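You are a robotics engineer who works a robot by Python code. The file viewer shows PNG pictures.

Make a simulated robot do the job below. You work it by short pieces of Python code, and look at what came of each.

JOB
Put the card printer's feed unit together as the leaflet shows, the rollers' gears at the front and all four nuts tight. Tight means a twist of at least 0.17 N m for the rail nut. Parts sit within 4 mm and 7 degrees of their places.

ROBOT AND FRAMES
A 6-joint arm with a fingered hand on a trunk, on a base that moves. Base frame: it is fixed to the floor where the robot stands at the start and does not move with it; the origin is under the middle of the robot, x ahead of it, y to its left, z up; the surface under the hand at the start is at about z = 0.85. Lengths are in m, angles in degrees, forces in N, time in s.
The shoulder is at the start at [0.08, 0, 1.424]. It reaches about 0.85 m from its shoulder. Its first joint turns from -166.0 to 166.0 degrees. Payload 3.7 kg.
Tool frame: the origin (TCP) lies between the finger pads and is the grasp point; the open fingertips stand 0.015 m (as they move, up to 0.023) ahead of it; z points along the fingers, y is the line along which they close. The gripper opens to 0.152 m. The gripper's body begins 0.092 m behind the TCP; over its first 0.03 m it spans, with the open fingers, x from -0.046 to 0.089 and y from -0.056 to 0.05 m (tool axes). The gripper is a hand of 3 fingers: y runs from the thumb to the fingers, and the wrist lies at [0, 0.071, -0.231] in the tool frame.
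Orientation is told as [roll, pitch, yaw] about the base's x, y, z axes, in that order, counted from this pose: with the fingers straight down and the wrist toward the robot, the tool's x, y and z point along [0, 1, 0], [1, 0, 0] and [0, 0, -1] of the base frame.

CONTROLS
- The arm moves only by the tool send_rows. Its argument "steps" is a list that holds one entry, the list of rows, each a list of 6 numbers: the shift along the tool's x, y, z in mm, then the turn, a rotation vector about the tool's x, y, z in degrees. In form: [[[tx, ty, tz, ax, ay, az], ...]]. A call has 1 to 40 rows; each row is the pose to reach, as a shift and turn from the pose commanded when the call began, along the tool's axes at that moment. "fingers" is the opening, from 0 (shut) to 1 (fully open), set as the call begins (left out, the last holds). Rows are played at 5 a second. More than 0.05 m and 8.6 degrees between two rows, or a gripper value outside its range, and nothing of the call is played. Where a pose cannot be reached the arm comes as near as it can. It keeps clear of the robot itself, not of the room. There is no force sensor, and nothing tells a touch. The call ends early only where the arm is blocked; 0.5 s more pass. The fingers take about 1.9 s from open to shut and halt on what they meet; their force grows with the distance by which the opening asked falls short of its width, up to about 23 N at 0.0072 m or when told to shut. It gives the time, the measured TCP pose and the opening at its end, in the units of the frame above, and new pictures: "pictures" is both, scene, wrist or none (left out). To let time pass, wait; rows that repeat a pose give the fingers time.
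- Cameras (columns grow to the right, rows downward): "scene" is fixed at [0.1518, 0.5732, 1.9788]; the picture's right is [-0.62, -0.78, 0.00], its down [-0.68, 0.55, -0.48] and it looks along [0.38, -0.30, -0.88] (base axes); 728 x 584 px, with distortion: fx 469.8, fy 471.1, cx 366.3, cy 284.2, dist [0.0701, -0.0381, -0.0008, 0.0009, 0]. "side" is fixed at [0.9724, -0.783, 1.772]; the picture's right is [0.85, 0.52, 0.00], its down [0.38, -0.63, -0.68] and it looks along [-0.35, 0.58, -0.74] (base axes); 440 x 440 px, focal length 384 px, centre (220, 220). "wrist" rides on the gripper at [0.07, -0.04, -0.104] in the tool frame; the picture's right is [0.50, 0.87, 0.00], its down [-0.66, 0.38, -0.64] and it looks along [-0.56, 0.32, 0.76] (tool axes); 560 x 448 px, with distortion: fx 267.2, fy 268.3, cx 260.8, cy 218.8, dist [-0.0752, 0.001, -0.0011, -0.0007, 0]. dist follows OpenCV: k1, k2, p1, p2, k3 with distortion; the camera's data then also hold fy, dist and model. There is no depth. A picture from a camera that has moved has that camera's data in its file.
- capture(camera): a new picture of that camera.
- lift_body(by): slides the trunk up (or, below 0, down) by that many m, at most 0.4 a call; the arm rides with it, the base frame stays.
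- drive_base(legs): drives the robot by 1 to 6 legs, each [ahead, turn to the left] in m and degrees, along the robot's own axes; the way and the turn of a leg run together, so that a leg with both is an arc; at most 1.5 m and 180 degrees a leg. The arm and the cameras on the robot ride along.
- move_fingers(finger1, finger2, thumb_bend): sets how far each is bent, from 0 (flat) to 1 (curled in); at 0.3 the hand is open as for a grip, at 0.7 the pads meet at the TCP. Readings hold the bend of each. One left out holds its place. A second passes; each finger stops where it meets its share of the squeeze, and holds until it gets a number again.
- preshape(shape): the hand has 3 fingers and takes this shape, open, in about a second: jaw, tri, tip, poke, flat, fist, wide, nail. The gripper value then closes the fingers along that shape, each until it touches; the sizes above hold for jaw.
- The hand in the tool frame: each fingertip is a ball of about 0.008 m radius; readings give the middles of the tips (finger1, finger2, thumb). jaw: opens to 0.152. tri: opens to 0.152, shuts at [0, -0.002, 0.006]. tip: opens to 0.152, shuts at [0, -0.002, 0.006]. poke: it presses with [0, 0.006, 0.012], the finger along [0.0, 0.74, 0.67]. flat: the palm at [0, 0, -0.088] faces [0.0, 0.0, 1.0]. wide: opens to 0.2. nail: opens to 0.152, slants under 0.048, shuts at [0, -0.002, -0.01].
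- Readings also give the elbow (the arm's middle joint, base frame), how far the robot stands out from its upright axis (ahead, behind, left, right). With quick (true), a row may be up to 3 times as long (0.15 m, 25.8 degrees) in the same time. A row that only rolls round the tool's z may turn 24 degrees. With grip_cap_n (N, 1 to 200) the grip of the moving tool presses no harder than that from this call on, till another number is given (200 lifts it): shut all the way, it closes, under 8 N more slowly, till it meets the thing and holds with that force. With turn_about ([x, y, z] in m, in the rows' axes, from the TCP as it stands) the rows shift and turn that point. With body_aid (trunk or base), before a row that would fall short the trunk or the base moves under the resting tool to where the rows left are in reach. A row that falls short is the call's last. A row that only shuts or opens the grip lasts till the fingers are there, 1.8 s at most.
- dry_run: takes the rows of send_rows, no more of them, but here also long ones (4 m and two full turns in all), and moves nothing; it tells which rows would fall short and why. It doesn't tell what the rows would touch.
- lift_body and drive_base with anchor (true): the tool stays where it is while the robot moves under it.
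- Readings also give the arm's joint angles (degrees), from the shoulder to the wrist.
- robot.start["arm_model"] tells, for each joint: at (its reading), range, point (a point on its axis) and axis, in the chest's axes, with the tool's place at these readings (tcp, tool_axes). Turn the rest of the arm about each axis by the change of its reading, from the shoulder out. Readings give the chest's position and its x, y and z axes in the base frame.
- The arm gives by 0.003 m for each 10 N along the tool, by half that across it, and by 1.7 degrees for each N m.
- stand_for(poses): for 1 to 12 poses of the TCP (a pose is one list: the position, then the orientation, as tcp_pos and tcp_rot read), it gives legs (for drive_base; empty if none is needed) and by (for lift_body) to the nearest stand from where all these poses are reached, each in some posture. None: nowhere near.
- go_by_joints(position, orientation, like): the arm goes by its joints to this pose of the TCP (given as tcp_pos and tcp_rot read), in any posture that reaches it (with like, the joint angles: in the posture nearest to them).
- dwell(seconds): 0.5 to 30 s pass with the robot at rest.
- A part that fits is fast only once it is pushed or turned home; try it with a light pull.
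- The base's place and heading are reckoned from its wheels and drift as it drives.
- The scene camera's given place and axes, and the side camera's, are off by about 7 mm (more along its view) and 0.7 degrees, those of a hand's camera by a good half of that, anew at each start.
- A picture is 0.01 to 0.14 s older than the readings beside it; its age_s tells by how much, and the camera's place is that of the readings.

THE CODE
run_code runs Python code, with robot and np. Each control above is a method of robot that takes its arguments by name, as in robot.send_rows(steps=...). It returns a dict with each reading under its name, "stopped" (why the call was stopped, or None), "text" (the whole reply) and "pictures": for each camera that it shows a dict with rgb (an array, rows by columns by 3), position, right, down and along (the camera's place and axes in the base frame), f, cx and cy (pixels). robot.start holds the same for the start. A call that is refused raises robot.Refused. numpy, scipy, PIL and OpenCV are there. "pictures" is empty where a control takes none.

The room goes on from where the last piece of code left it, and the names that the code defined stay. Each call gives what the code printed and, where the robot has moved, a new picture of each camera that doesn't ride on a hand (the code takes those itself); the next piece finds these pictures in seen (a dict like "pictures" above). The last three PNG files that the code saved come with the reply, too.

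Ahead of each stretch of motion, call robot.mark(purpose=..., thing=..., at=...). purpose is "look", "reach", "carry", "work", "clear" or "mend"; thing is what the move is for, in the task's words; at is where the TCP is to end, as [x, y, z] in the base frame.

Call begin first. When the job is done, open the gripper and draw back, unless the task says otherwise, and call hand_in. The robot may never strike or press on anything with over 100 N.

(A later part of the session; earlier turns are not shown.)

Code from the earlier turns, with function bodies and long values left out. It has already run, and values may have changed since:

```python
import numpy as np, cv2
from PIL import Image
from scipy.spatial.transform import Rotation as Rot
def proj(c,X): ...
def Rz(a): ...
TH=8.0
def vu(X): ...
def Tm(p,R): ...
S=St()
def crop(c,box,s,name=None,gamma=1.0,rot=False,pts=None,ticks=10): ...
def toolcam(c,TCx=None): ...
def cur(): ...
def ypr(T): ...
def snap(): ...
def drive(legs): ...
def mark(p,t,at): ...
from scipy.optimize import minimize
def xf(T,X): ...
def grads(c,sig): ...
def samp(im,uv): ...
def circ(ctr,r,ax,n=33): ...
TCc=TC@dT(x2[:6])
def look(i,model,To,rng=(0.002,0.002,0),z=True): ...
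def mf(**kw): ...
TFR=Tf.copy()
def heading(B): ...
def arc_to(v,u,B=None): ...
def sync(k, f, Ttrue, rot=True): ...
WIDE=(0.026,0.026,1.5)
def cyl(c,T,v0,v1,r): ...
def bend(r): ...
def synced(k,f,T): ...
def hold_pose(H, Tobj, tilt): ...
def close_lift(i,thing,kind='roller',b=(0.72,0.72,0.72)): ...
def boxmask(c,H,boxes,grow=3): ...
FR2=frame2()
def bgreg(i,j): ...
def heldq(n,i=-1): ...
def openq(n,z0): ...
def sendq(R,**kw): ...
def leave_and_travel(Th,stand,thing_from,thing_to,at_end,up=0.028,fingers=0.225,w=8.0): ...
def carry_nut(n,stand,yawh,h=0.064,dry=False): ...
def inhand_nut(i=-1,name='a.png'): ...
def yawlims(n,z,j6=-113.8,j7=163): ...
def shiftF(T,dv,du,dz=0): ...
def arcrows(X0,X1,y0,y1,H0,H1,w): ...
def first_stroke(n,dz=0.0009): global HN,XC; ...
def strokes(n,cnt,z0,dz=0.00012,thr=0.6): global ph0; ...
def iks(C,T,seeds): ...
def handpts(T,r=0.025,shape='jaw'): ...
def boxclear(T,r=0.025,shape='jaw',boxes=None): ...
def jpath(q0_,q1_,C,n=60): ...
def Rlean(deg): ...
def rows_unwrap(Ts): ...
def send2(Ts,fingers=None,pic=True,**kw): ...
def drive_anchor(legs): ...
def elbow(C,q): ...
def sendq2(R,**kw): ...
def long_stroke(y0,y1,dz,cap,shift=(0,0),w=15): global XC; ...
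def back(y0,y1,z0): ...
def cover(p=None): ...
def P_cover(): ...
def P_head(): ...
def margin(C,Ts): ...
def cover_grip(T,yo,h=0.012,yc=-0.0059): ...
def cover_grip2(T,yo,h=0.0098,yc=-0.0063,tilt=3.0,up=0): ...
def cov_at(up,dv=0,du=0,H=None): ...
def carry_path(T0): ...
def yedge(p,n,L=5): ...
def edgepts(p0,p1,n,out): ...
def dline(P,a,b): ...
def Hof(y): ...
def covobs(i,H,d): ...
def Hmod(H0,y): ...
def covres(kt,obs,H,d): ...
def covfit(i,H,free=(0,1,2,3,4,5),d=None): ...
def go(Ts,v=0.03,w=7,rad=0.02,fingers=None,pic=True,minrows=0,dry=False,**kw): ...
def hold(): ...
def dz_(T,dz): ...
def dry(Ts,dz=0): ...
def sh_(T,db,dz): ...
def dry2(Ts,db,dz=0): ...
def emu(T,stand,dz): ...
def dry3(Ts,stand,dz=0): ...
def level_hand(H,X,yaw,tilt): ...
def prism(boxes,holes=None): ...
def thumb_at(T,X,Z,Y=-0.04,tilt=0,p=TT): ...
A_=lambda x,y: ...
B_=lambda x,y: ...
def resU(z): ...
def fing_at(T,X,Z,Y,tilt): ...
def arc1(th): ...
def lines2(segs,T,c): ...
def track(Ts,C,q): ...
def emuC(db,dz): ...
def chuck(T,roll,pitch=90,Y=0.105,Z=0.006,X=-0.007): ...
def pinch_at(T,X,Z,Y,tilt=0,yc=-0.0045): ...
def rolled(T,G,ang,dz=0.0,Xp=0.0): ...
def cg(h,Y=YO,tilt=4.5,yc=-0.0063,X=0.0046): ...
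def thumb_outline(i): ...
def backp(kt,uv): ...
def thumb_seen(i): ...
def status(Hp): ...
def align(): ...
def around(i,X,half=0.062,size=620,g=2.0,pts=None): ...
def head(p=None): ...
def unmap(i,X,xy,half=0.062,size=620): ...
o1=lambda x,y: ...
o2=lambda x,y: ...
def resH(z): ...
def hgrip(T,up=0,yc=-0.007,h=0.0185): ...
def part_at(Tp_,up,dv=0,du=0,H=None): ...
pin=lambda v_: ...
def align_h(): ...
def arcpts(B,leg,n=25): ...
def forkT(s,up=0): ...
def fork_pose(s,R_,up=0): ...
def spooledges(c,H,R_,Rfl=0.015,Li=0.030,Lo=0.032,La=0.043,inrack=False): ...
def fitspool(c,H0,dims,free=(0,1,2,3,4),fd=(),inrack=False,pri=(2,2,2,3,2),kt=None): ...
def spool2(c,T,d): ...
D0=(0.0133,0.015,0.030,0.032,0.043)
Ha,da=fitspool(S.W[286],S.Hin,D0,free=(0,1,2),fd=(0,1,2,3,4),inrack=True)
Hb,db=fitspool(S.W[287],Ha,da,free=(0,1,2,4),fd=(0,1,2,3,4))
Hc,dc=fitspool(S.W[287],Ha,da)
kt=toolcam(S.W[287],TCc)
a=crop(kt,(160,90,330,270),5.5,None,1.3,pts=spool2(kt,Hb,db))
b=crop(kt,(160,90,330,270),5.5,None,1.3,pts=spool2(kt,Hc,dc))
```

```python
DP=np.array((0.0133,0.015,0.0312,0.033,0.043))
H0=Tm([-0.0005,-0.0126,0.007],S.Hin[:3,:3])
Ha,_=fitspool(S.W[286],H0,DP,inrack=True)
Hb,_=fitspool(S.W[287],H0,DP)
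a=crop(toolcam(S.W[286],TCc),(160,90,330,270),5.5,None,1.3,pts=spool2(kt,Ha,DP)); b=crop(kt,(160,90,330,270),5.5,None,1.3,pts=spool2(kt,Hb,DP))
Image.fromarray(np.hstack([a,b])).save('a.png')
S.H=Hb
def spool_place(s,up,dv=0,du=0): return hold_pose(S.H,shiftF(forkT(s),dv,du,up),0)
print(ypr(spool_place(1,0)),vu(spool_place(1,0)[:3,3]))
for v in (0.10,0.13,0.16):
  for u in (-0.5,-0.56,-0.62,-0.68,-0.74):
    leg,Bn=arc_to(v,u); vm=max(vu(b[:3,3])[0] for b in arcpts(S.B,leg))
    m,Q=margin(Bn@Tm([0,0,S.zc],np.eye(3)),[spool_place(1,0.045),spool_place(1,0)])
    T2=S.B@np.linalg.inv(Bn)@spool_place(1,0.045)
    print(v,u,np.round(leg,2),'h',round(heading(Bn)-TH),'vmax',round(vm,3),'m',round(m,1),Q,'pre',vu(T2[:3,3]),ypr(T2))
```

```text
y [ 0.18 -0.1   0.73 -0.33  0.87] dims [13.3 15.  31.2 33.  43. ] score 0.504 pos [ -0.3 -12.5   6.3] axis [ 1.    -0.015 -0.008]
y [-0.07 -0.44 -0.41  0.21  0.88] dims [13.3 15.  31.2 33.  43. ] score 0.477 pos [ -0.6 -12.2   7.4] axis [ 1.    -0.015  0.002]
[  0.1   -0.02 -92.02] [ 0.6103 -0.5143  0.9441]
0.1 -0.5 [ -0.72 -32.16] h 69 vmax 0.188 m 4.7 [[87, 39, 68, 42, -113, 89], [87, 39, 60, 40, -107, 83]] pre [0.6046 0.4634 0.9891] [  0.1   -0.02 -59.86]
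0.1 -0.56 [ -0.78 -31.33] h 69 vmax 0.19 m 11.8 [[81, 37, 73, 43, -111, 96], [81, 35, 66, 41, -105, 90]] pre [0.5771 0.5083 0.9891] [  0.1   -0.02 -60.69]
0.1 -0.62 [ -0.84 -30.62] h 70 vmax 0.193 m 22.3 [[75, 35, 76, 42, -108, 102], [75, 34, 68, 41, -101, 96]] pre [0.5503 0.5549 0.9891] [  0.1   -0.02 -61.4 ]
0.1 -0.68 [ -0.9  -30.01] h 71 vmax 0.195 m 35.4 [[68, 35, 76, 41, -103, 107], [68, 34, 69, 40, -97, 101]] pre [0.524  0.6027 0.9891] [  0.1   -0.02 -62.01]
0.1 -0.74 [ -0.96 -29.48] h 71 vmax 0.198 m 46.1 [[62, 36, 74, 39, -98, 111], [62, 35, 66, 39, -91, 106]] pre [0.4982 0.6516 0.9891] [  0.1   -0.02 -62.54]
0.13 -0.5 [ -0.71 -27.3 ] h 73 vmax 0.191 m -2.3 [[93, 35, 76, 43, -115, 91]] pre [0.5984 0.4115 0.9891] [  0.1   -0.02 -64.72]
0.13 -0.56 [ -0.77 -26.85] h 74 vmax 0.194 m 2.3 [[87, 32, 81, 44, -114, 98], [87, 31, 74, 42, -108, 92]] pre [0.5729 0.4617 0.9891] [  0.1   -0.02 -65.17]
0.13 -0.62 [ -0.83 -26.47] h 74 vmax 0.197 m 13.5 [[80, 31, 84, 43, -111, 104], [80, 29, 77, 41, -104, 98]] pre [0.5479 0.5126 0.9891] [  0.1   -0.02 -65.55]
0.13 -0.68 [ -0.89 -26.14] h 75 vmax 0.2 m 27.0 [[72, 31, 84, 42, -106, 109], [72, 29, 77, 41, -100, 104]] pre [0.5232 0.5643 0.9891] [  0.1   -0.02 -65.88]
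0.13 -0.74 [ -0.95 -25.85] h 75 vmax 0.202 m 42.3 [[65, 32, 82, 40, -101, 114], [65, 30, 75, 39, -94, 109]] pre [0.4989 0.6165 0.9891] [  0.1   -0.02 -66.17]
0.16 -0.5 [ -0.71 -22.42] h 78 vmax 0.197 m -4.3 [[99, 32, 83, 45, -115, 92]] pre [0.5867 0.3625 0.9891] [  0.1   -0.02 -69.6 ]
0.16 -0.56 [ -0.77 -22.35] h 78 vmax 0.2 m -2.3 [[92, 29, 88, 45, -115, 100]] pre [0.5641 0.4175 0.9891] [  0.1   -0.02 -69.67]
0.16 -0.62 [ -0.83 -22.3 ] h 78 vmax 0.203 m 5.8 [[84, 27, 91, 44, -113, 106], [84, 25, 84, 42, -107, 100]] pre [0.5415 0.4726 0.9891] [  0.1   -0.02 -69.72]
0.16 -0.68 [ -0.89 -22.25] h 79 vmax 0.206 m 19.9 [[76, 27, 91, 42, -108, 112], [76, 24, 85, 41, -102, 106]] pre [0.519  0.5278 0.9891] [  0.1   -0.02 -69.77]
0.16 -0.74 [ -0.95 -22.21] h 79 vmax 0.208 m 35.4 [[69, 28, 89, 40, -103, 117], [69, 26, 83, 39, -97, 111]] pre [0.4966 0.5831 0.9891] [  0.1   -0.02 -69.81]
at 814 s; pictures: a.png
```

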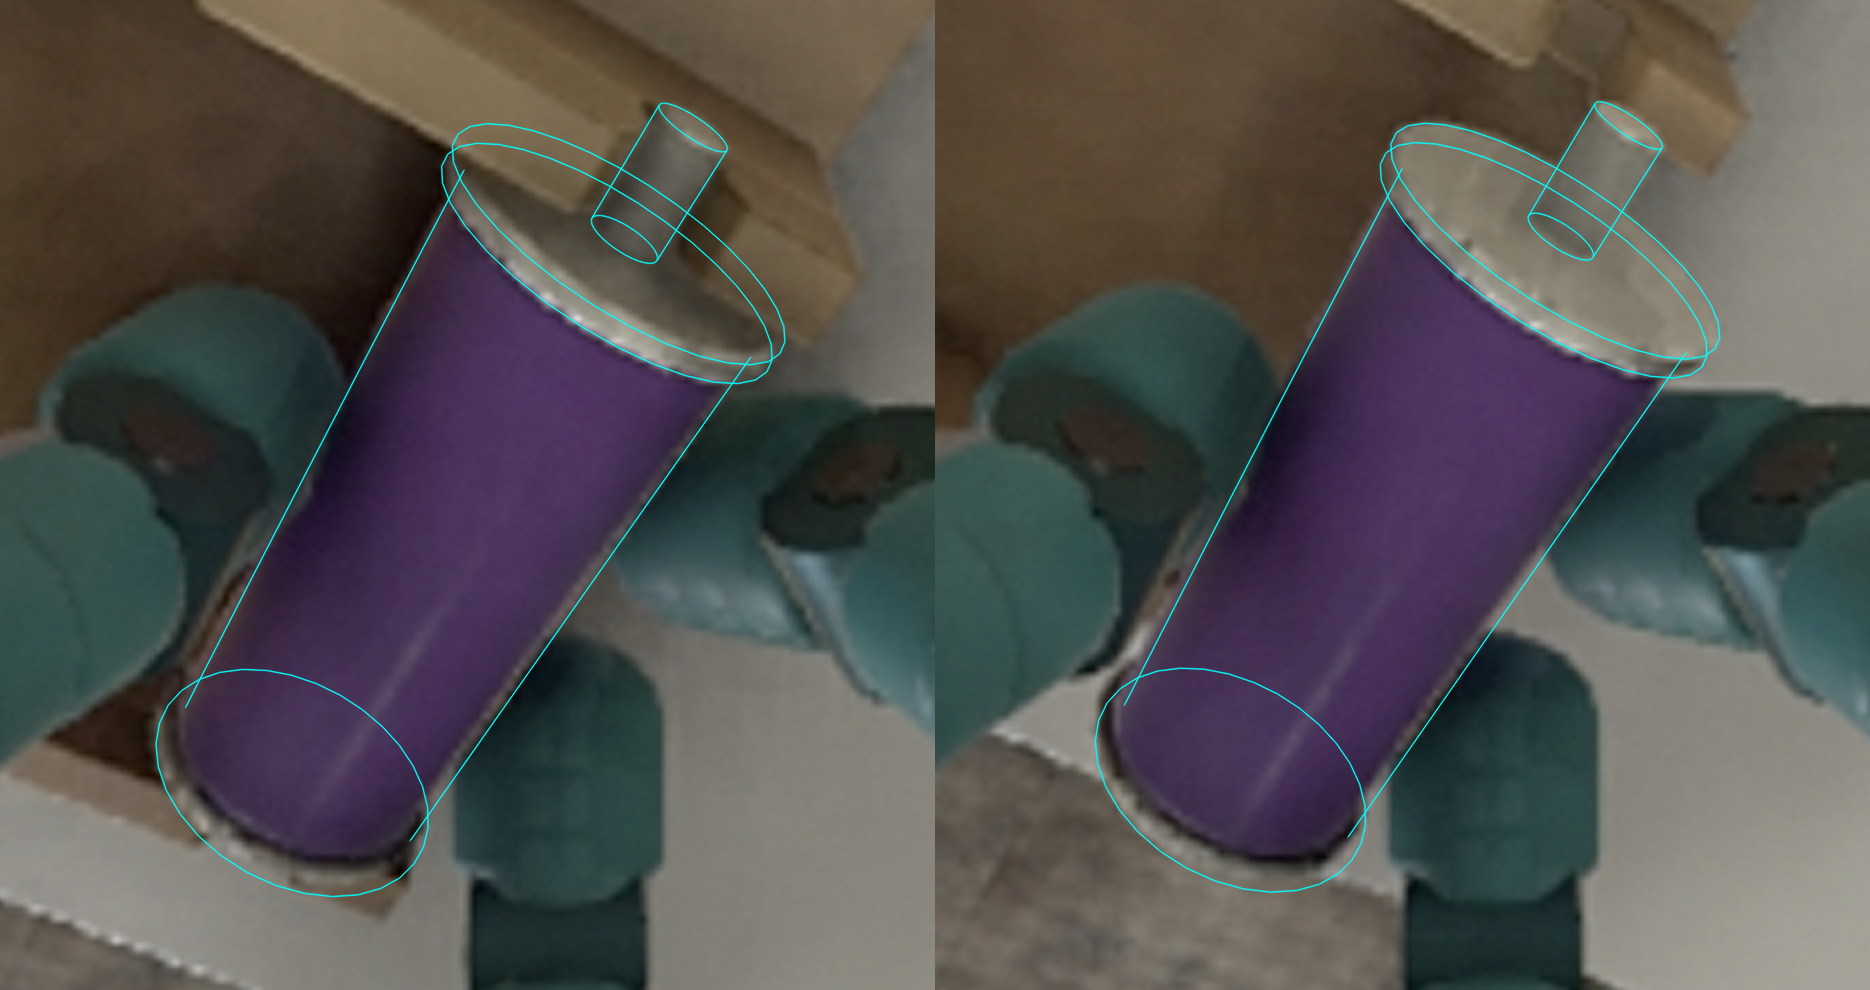

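```python
S.H=Tm([0.0002,-0.0125,0.0070],S.Hin[:3,:3]@Rz(0.4)); DP=np.array((0.0133,0.0148,0.0305,0.0322,0.0423))
leg,Bn=arc_to(0.10,-0.63); Th=spool_place(1,0.042); T2=S.B@np.linalg.inv(Bn)@Th
T1=cur(); T1[2,3]+=0.045
mark('carry','purple spool',spool_place(1,0)[:3,3]); go([T1,T2],v=0.028,w=6,rad=0.04,pic=False)
drive([leg]); c=snap()
boxmask(c,S.H,[(-0.033,0.033,-0.015,0.015,-0.015,0.015),(-0.044,0.044,-0.003,0.003,-0.003,0.003)])
k,f=look(-1,FR2,TFR,WIDE); k2=synced(k,f,TFR); crop(k2,(0,0,560,448),2.5,'a.png',1.5,pts=lines2(FR2[0],TFR,k2)+spool2(k2,k2['Tw']@S.H,DP))
print(S.last['fingertips'])
```

```text
ik worst 0.0000 min [  74.   33.   66.   39. -107.  102.] max [ 92.  35.  76.  42. -92. 106.] end [  74.   35.   75.   42. -107.  102.]
t 815.7 stop None open 0.0257 bend [0.66, 0.66, 0.64] q [74.0, 35.2, 0.0, 75.8, 42.4, -107.2, 102.5] trunk [-0.775, 0.065]
t 820.6 stop None open 0.0257 bend [0.66, 0.66, 0.64] q [74.0, 35.1, 0.0, 75.8, 42.4, -107.1, 102.5] trunk [-0.775, 0.065]
base [ 0.0998 -0.6394  0.    ] 71.32 [0.1806, -0.5933, 81.2]
pic 288 cmd [ 0.6072 -0.5148  0.9857] [ -0.11  -0.02 -90.5 ] | cam [2.7, 0.5, 0.3] [0.06, -0.19, -0.32] fk [0.0, -0.1, 3.2] [0.02, -0.18, -0.24] tcp [1.3, -0.3, 1.4]
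fit 0.487 median 0.219 dv,du mm [-6.2 10.8] yaw 0.62 dz [2.3] n [597]
[[0.0117, 0.007, 0.0081], [-0.0119, 0.0073, 0.0069], [0.0007, -0.0313, 0.0118]]
at 821 s; pictures: scene, side, a.png
```

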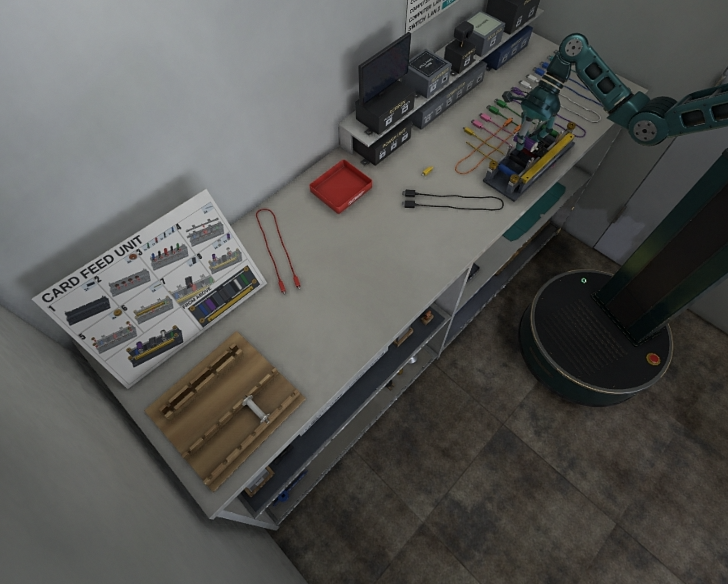

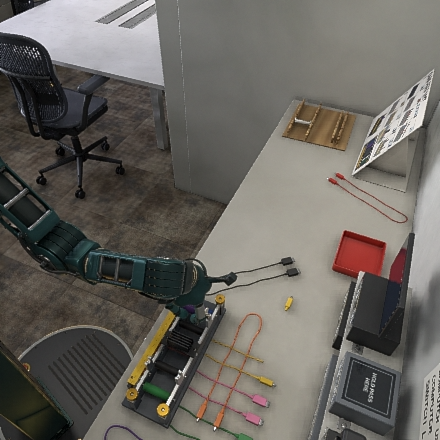

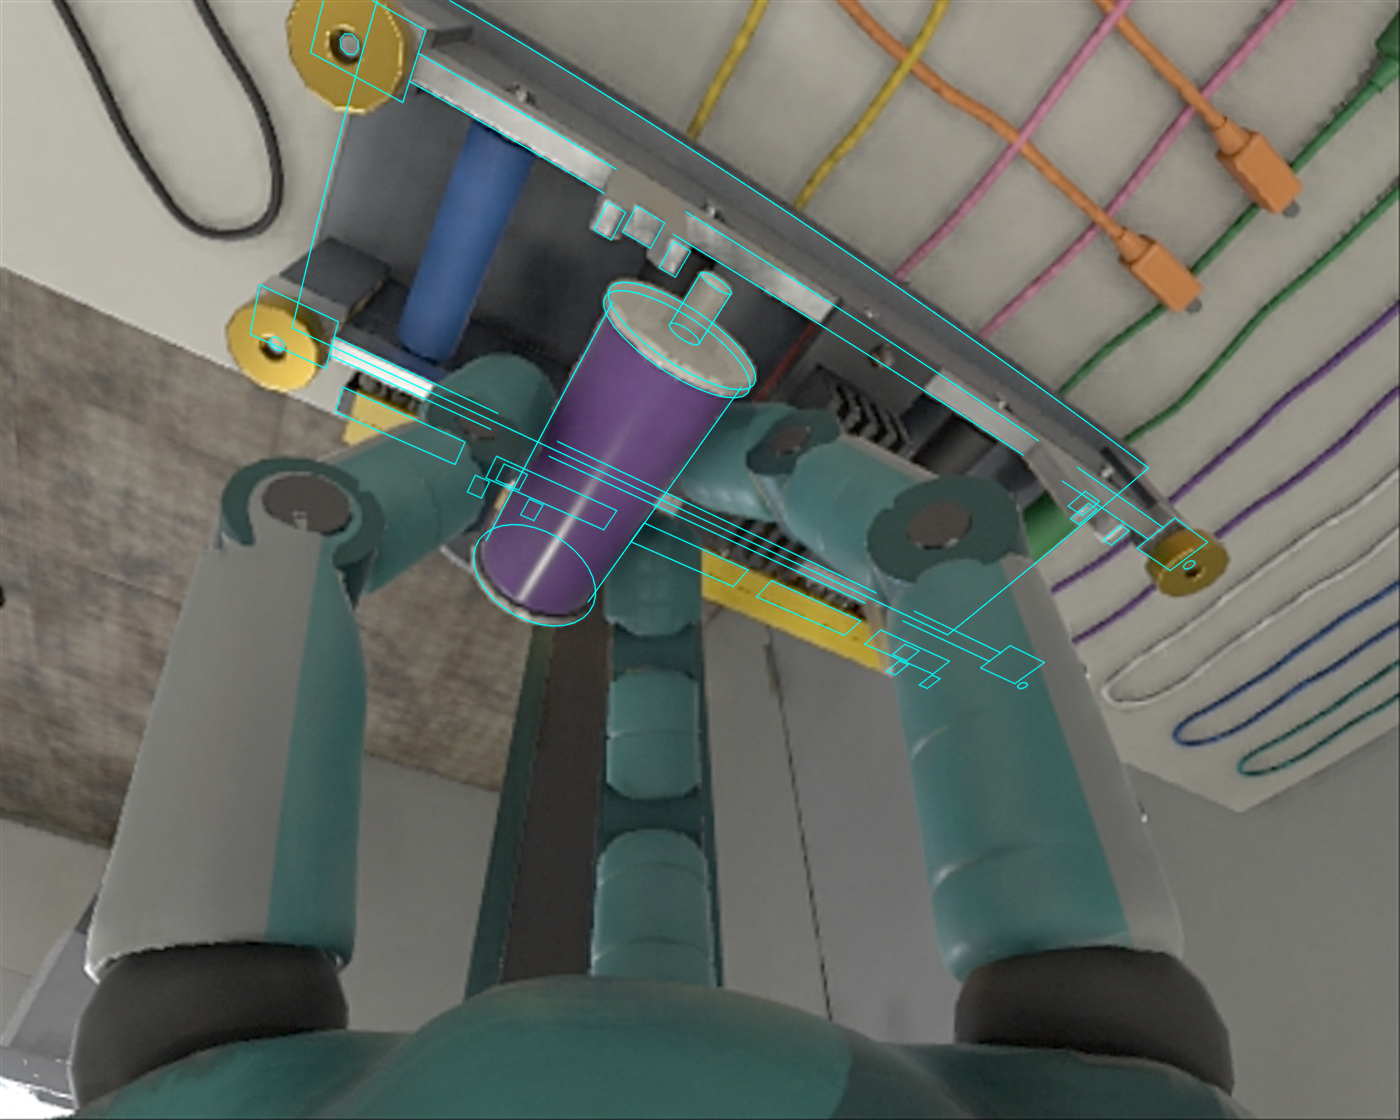

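```python
sync(k,f,TFR)
SPB=[(-0.033,0.033,-0.015,0.015,-0.015,0.015),(-0.044,0.044,-0.003,0.003,-0.003,0.003)]
def spool_state(s,D,name='a.png',refit=True):
    c=S.W[-1]; boxmask(c,S.H,SPB); k,f=look(-1,FR2,TFR); k2=synced(k,f,TFR)
    H=S.H
    if refit: H,_=fitspool({a:b for a,b in c.items() if a!='extra'},S.H,D,pri=(1,1,1,1.5,1))
    for HH in (S.H,H):
        E=np.linalg.inv(forkT(s))@k2['Tw']@HH
        print('spool rel seat',np.round(E[:3,3]*1e3,1),'ends',np.round(xf(E,[[0.038,0,0],[-0.038,0,0]])*1e3,1).tolist())
    a=crop(k2,(170,70,340,270),5.5,None,1.4,pts=lines2(FR2[0],TFR,k2)+spool2(k2,k2['Tw']@H,D)); b=crop(k2,(170,70,340,270),5.5,None,1.4)
    Image.fromarray(np.hstack([a,b])).save(name); return k,f,H
go([spool_place(1,0.034),spool_place(1,0.024)],v=0.012,w=4,rad=0.008)
k,f,H=spool_state(1,DP)
```

```text
base [ 0.1048 -0.6446  0.    ] 70.7 object seen higher by mm 2.3
sync shift mm [ 0.9  0.1 -1.2] [ 0.04 -0.18 -0.28]
ik worst 0.0000 min [  73.   33.   74.   41. -106.  101.] max [  73.   34.   75.   42. -104.  102.] end [  73.   33.   74.   41. -104.  101.]
t 821.6 stop None open 0.0257 bend [0.66, 0.66, 0.64] q [72.8, 33.6, 0.0, 74.8, 41.7, -104.5, 101.6] trunk [-0.775, 0.065]
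pic 289 cmd [ 0.6096 -0.5146  0.9677] [ -0.11  -0.02 -91.54] | cam [-0.7, -1.3, -0.0] [0.09, -0.05, 0.24] fk [-0.8, -0.4, 4.1] [-0.01, -0.13, 0.19] tcp [-0.2, 0.6, 0.2]
fit 0.475 median 0.307 dv,du mm [ 0.5 -1.5] yaw 0.04 dz [3.3] n [594]
y [ 0.61  0.55  1.27  0.4  -0.22] dims [13.3 14.8 30.5 32.2 42.3] score 0.547 pos [  0.8 -13.1   5.7] axis [ 1.    -0.003  0.005]
spool rel seat [-0.1  0.9 22. ] ends [[37.9, 1.0, 22.0], [-38.1, 0.8, 22.0]]
spool rel seat [ 0.5  1.4 23.3] ends [[38.5, 1.4, 23.0], [-37.5, 1.5, 23.6]]
at 822 s; pictures: scene, side, a.png
```

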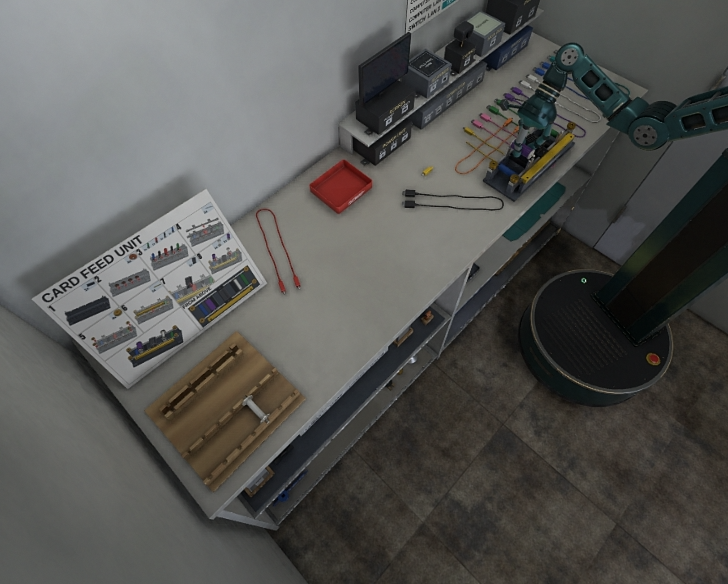

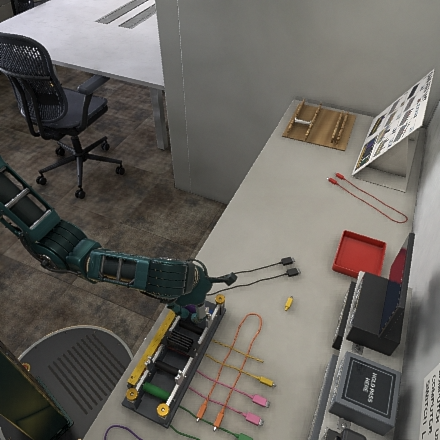

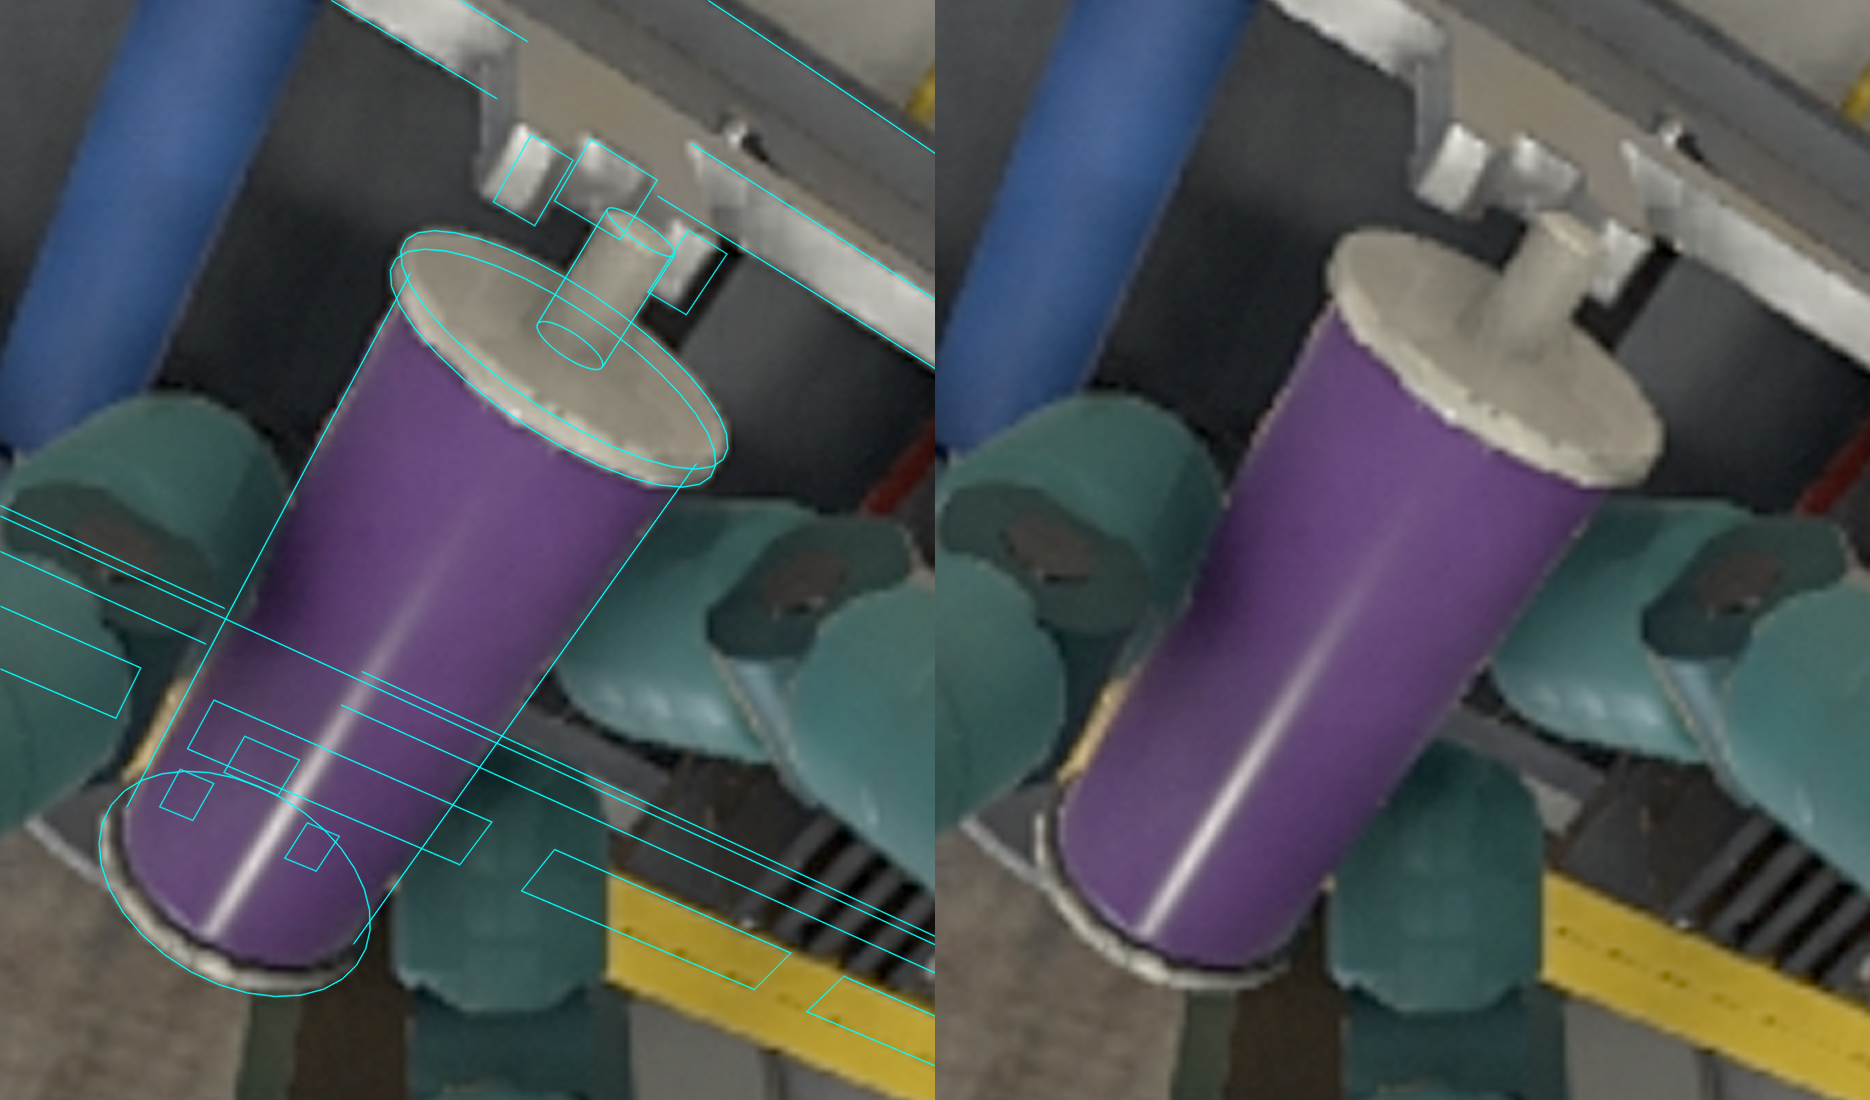

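```python
S.H=Tm([0.0005,-0.0128,0.0063],S.H[:3,:3])
go([shiftF(cur(),0,-0.0005,-0.014)],v=0.007)
k,f,H=spool_state(1,DP)
```

```text
ik worst 0.0000 min [  73.   33.   72.   41. -103.   99.] max [  73.   33.   74.   41. -102.  101.] end [  73.   33.   72.   41. -102.   99.]
t 822.8 stop None open 0.0257 bend [0.66, 0.66, 0.64] q [72.9, 33.2, 0.0, 72.5, 41.3, -102.5, 99.7] trunk [-0.775, 0.065]
pic 290 cmd [ 0.6096 -0.5151  0.9537] [ -0.11  -0.02 -91.54] | cam [-1.1, 0.2, -0.5] [0.16, -0.08, 0.09] fk [-1.0, -0.8, 4.3] [-0.03, -0.16, 0.16] tcp [-1.2, 0.9, 0.3]
fit 0.444 median 0.295 dv,du mm [-0.1 -1.3] yaw -0.08 dz [2.5] n [604]
y [ 0.17  0.64  0.41  0.6  -0.91] dims [13.3 14.8 30.5 32.2 42.3] score 0.526 pos [  0.7 -13.4   5.9] axis [1.    0.009 0.008]
spool rel seat [0.3 0.4 9.5] ends [[38.3, 0.5, 9.5], [-37.7, 0.2, 9.6]]
spool rel seat [0.4 1.  9.9] ends [[38.4, 0.5, 9.5], [-37.6, 1.5, 10.4]]
at 823 s; pictures: scene, side, a.png
```

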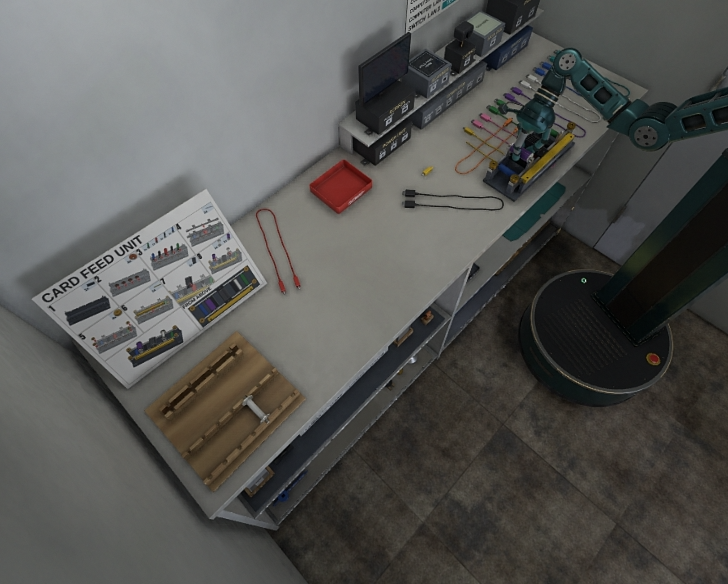

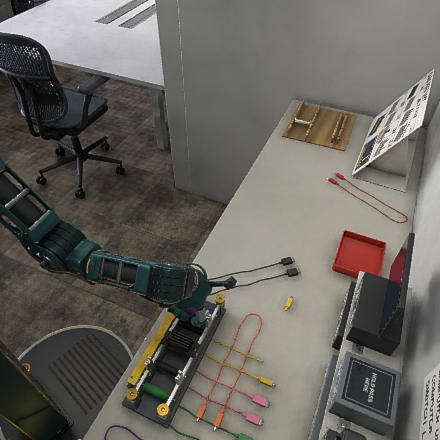

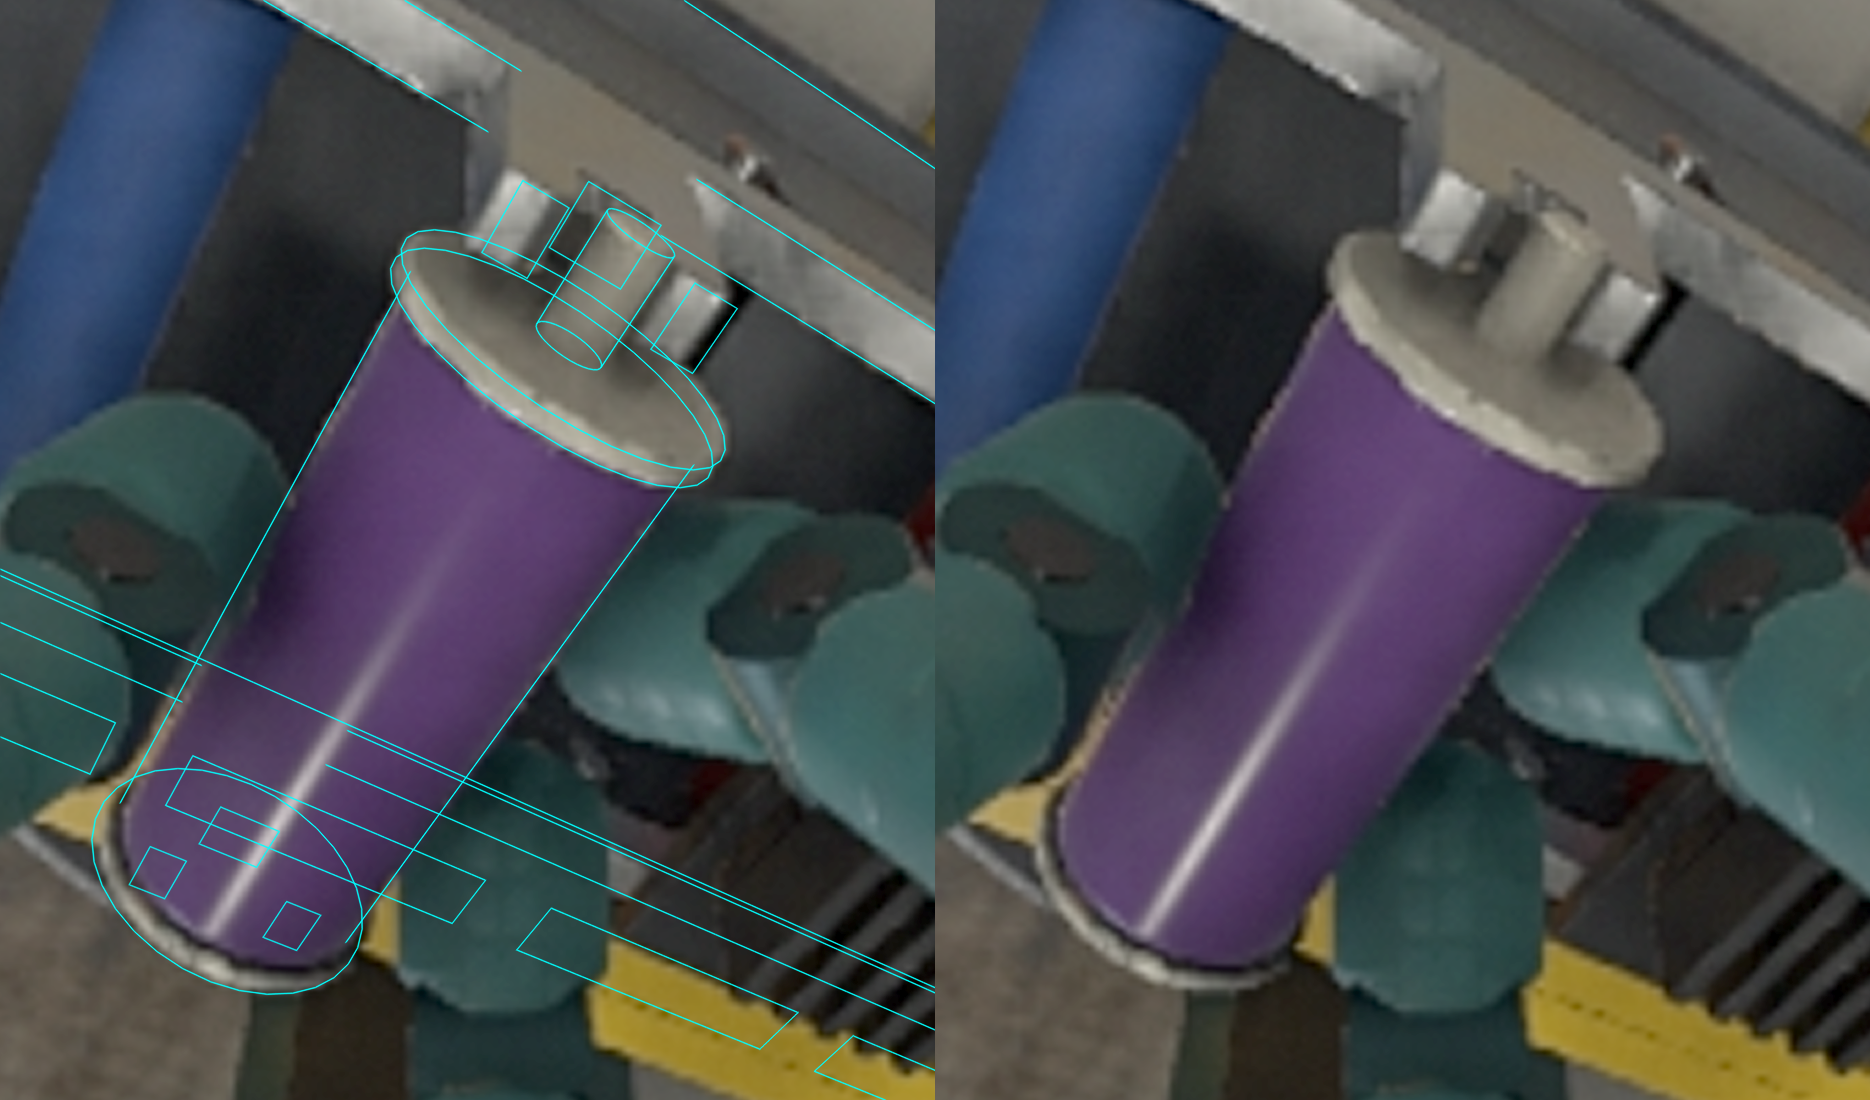

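```python
go([shiftF(cur(),0,0,-0.0108)],v=0.005)
k,f,H=spool_state(1,DP); print(S.last['fingertips'])
```

```text
ik worst 0.0000 min [  73.   33.   70.   41. -102.   98.] max [  73.   33.   72.   41. -100.   99.] end [  73.   33.   70.   41. -100.   98.]
t 823.9 stop None open 0.0256 bend [0.66, 0.67, 0.64] q [72.9, 33.0, 0.0, 70.9, 41.1, -101.1, 98.4] trunk [-0.775, 0.065]
pic 291 cmd [ 0.6096 -0.5151  0.9429] [ -0.11  -0.02 -91.54] | cam [-1.1, -0.5, 2.2] [-0.01, -0.19, 0.15] fk [-0.6, -1.1, 6.2] [-0.1, -0.24, 0.21] tcp [0.7, 0.6, 3.7]
fit 0.413 median 0.298 dv,du mm [ 0.2 -1.5] yaw 0.02 dz [0.6] n [580]
y [-0.07  0.59  1.01  0.79 -0.58] dims [13.3 14.8 30.5 32.2 42.3] score 0.498 pos [  0.4 -13.4   5.3] axis [1.    0.003 0.012]
spool rel seat [0.4 0.6 2.2] ends [[38.4, 0.7, 2.2], [-37.6, 0.5, 2.1]]
spool rel seat [0.3 1.2 3.2] ends [[38.3, 0.9, 2.7], [-37.6, 1.5, 3.6]]
[[0.0119, 0.0069, 0.0071], [-0.0119, 0.0073, 0.0069], [0.0007, -0.0313, 0.0118]]
at 824 s; pictures: scene, side, a.png
```

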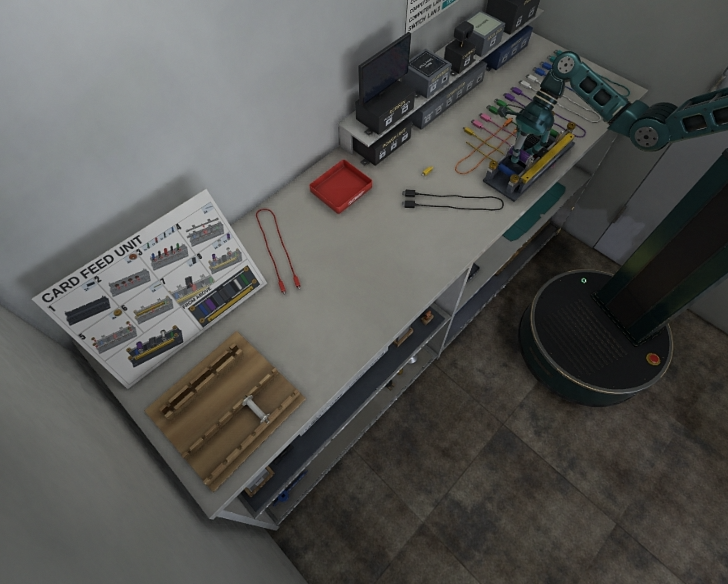

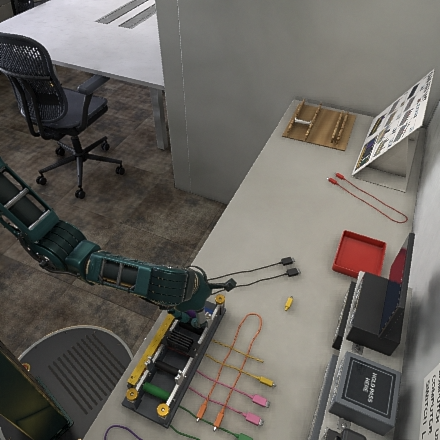

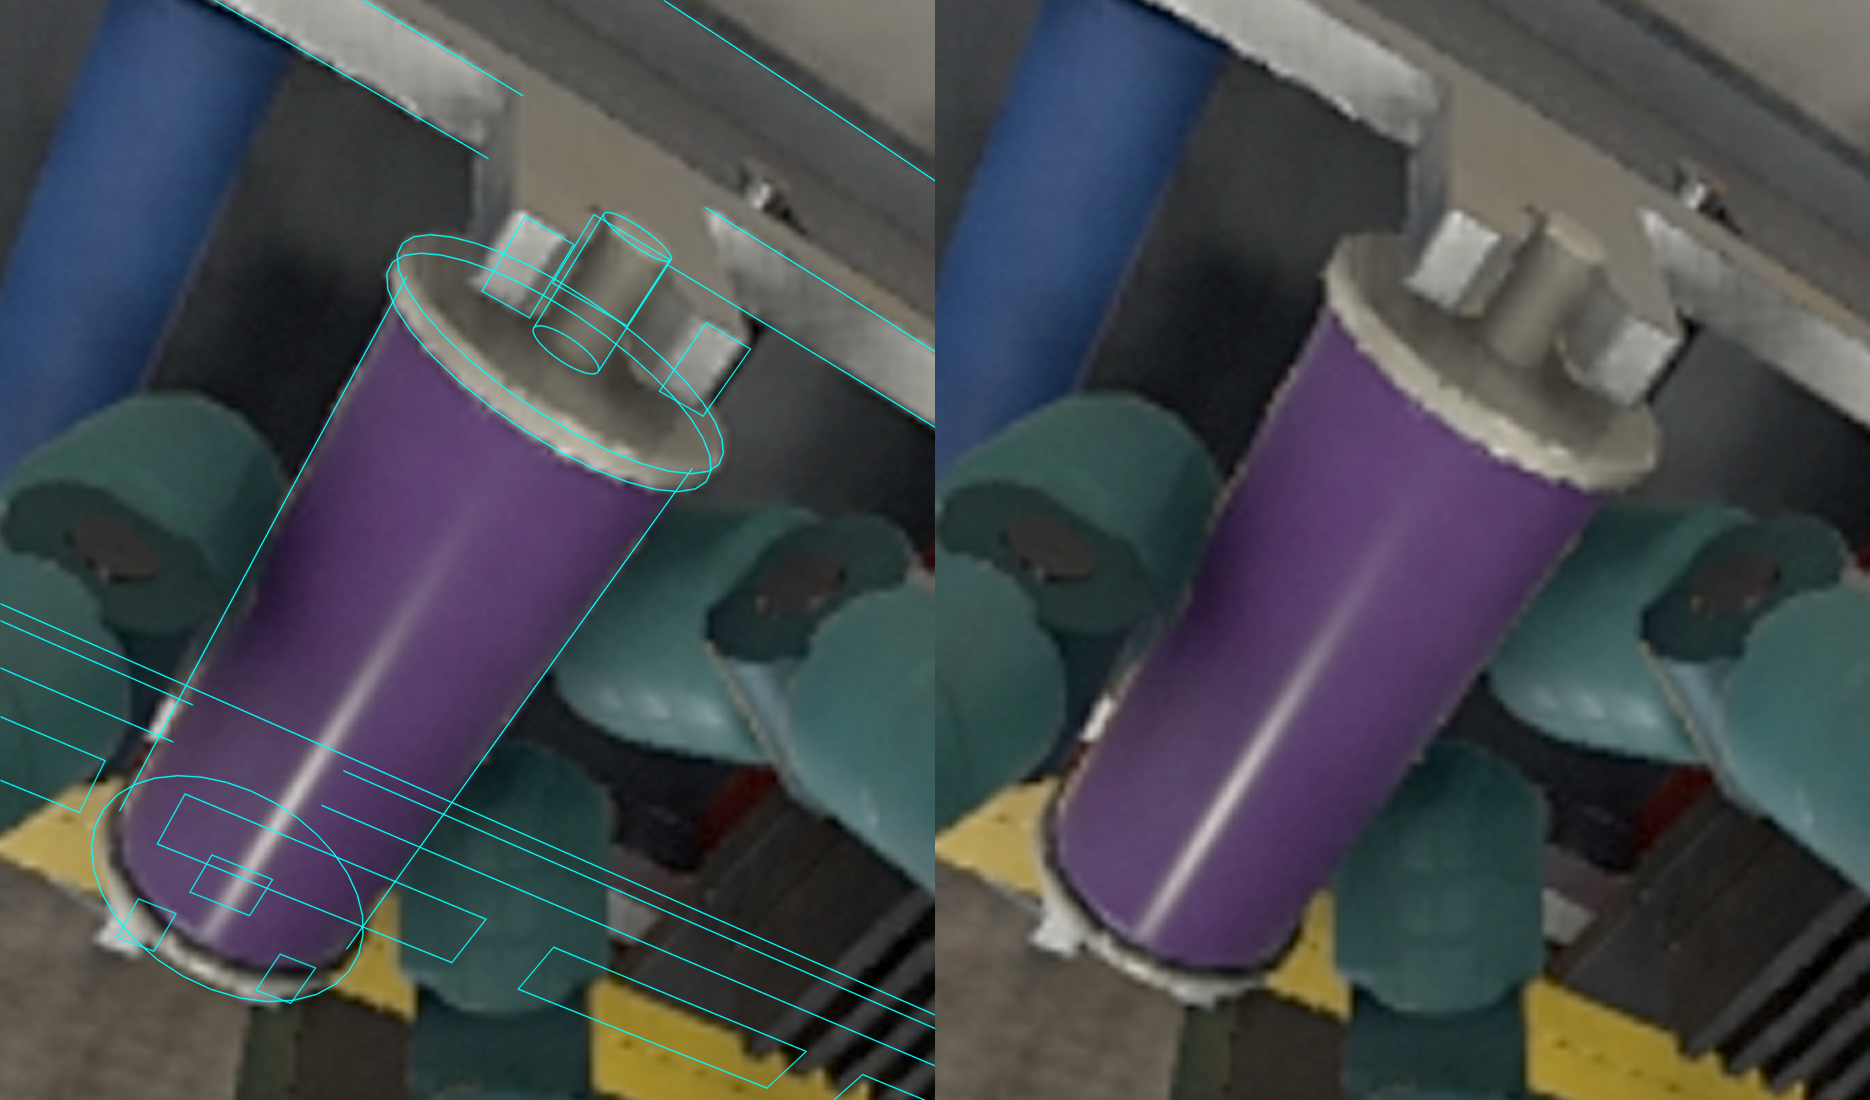

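```python
mark('clear','purple spool',cur()[:3,3]+[0,0,0.04])
mf(finger1=bend(0.0215),finger2=bend(0.0215),thumb_bend=0.54); c=snap()
boxmask(c,S.H,SPB); k,f=look(-1,FR2,TFR); k2=synced(k,f,TFR)
Hs=np.linalg.inv(k2['Tw'])@forkT(1)
H,_=fitspool({a:b for a,b in c.items() if a!='extra'},Hs,DP,pri=(2,2,2,2,1.5))
a=crop(k2,(170,70,340,280),5.5,None,1.4,pts=lines2(FR2[0],TFR,k2)+spool2(k2,forkT(1),DP)); b=crop(k2,(170,70,340,280),5.5,None,1.4)
Image.fromarray(np.hstack([a,b])).save('a.png')
```

```text
t 825.2 stop None open 0.0398 bend [0.62, 0.62, 0.54] q [72.9, 33.0, 0.0, 70.6, 41.1, -100.9, 98.3] trunk [-0.775, 0.065]
[[0.0201, 0.0122, 0.0057], [-0.0196, 0.0107, 0.007], [0.0001, -0.0388, 0.0073]]
pic 292 cmd [ 0.6096 -0.5151  0.9429] [ -0.11  -0.02 -91.54] | cam [0.6, -1.0, -0.3] [0.05, -0.09, 0.16] fk [-0.5, -0.9, 4.9] [-0.01, -0.24, 0.16] tcp [-0.5, -0.7, 0.3]
fit 0.404 median 0.307 dv,du mm [ 0.3 -0.9] yaw 0.08 dz [1.5] n [564]
y [ 0.92  1.15  2.21 -1.9  -0.03] dims [13.3 14.8 30.5 32.2 42.3] score 0.529 pos [  0.8 -13.4   4. ] axis [ 0.999 -0.005 -0.035]
at 825 s; pictures: scene, side, a.png
```

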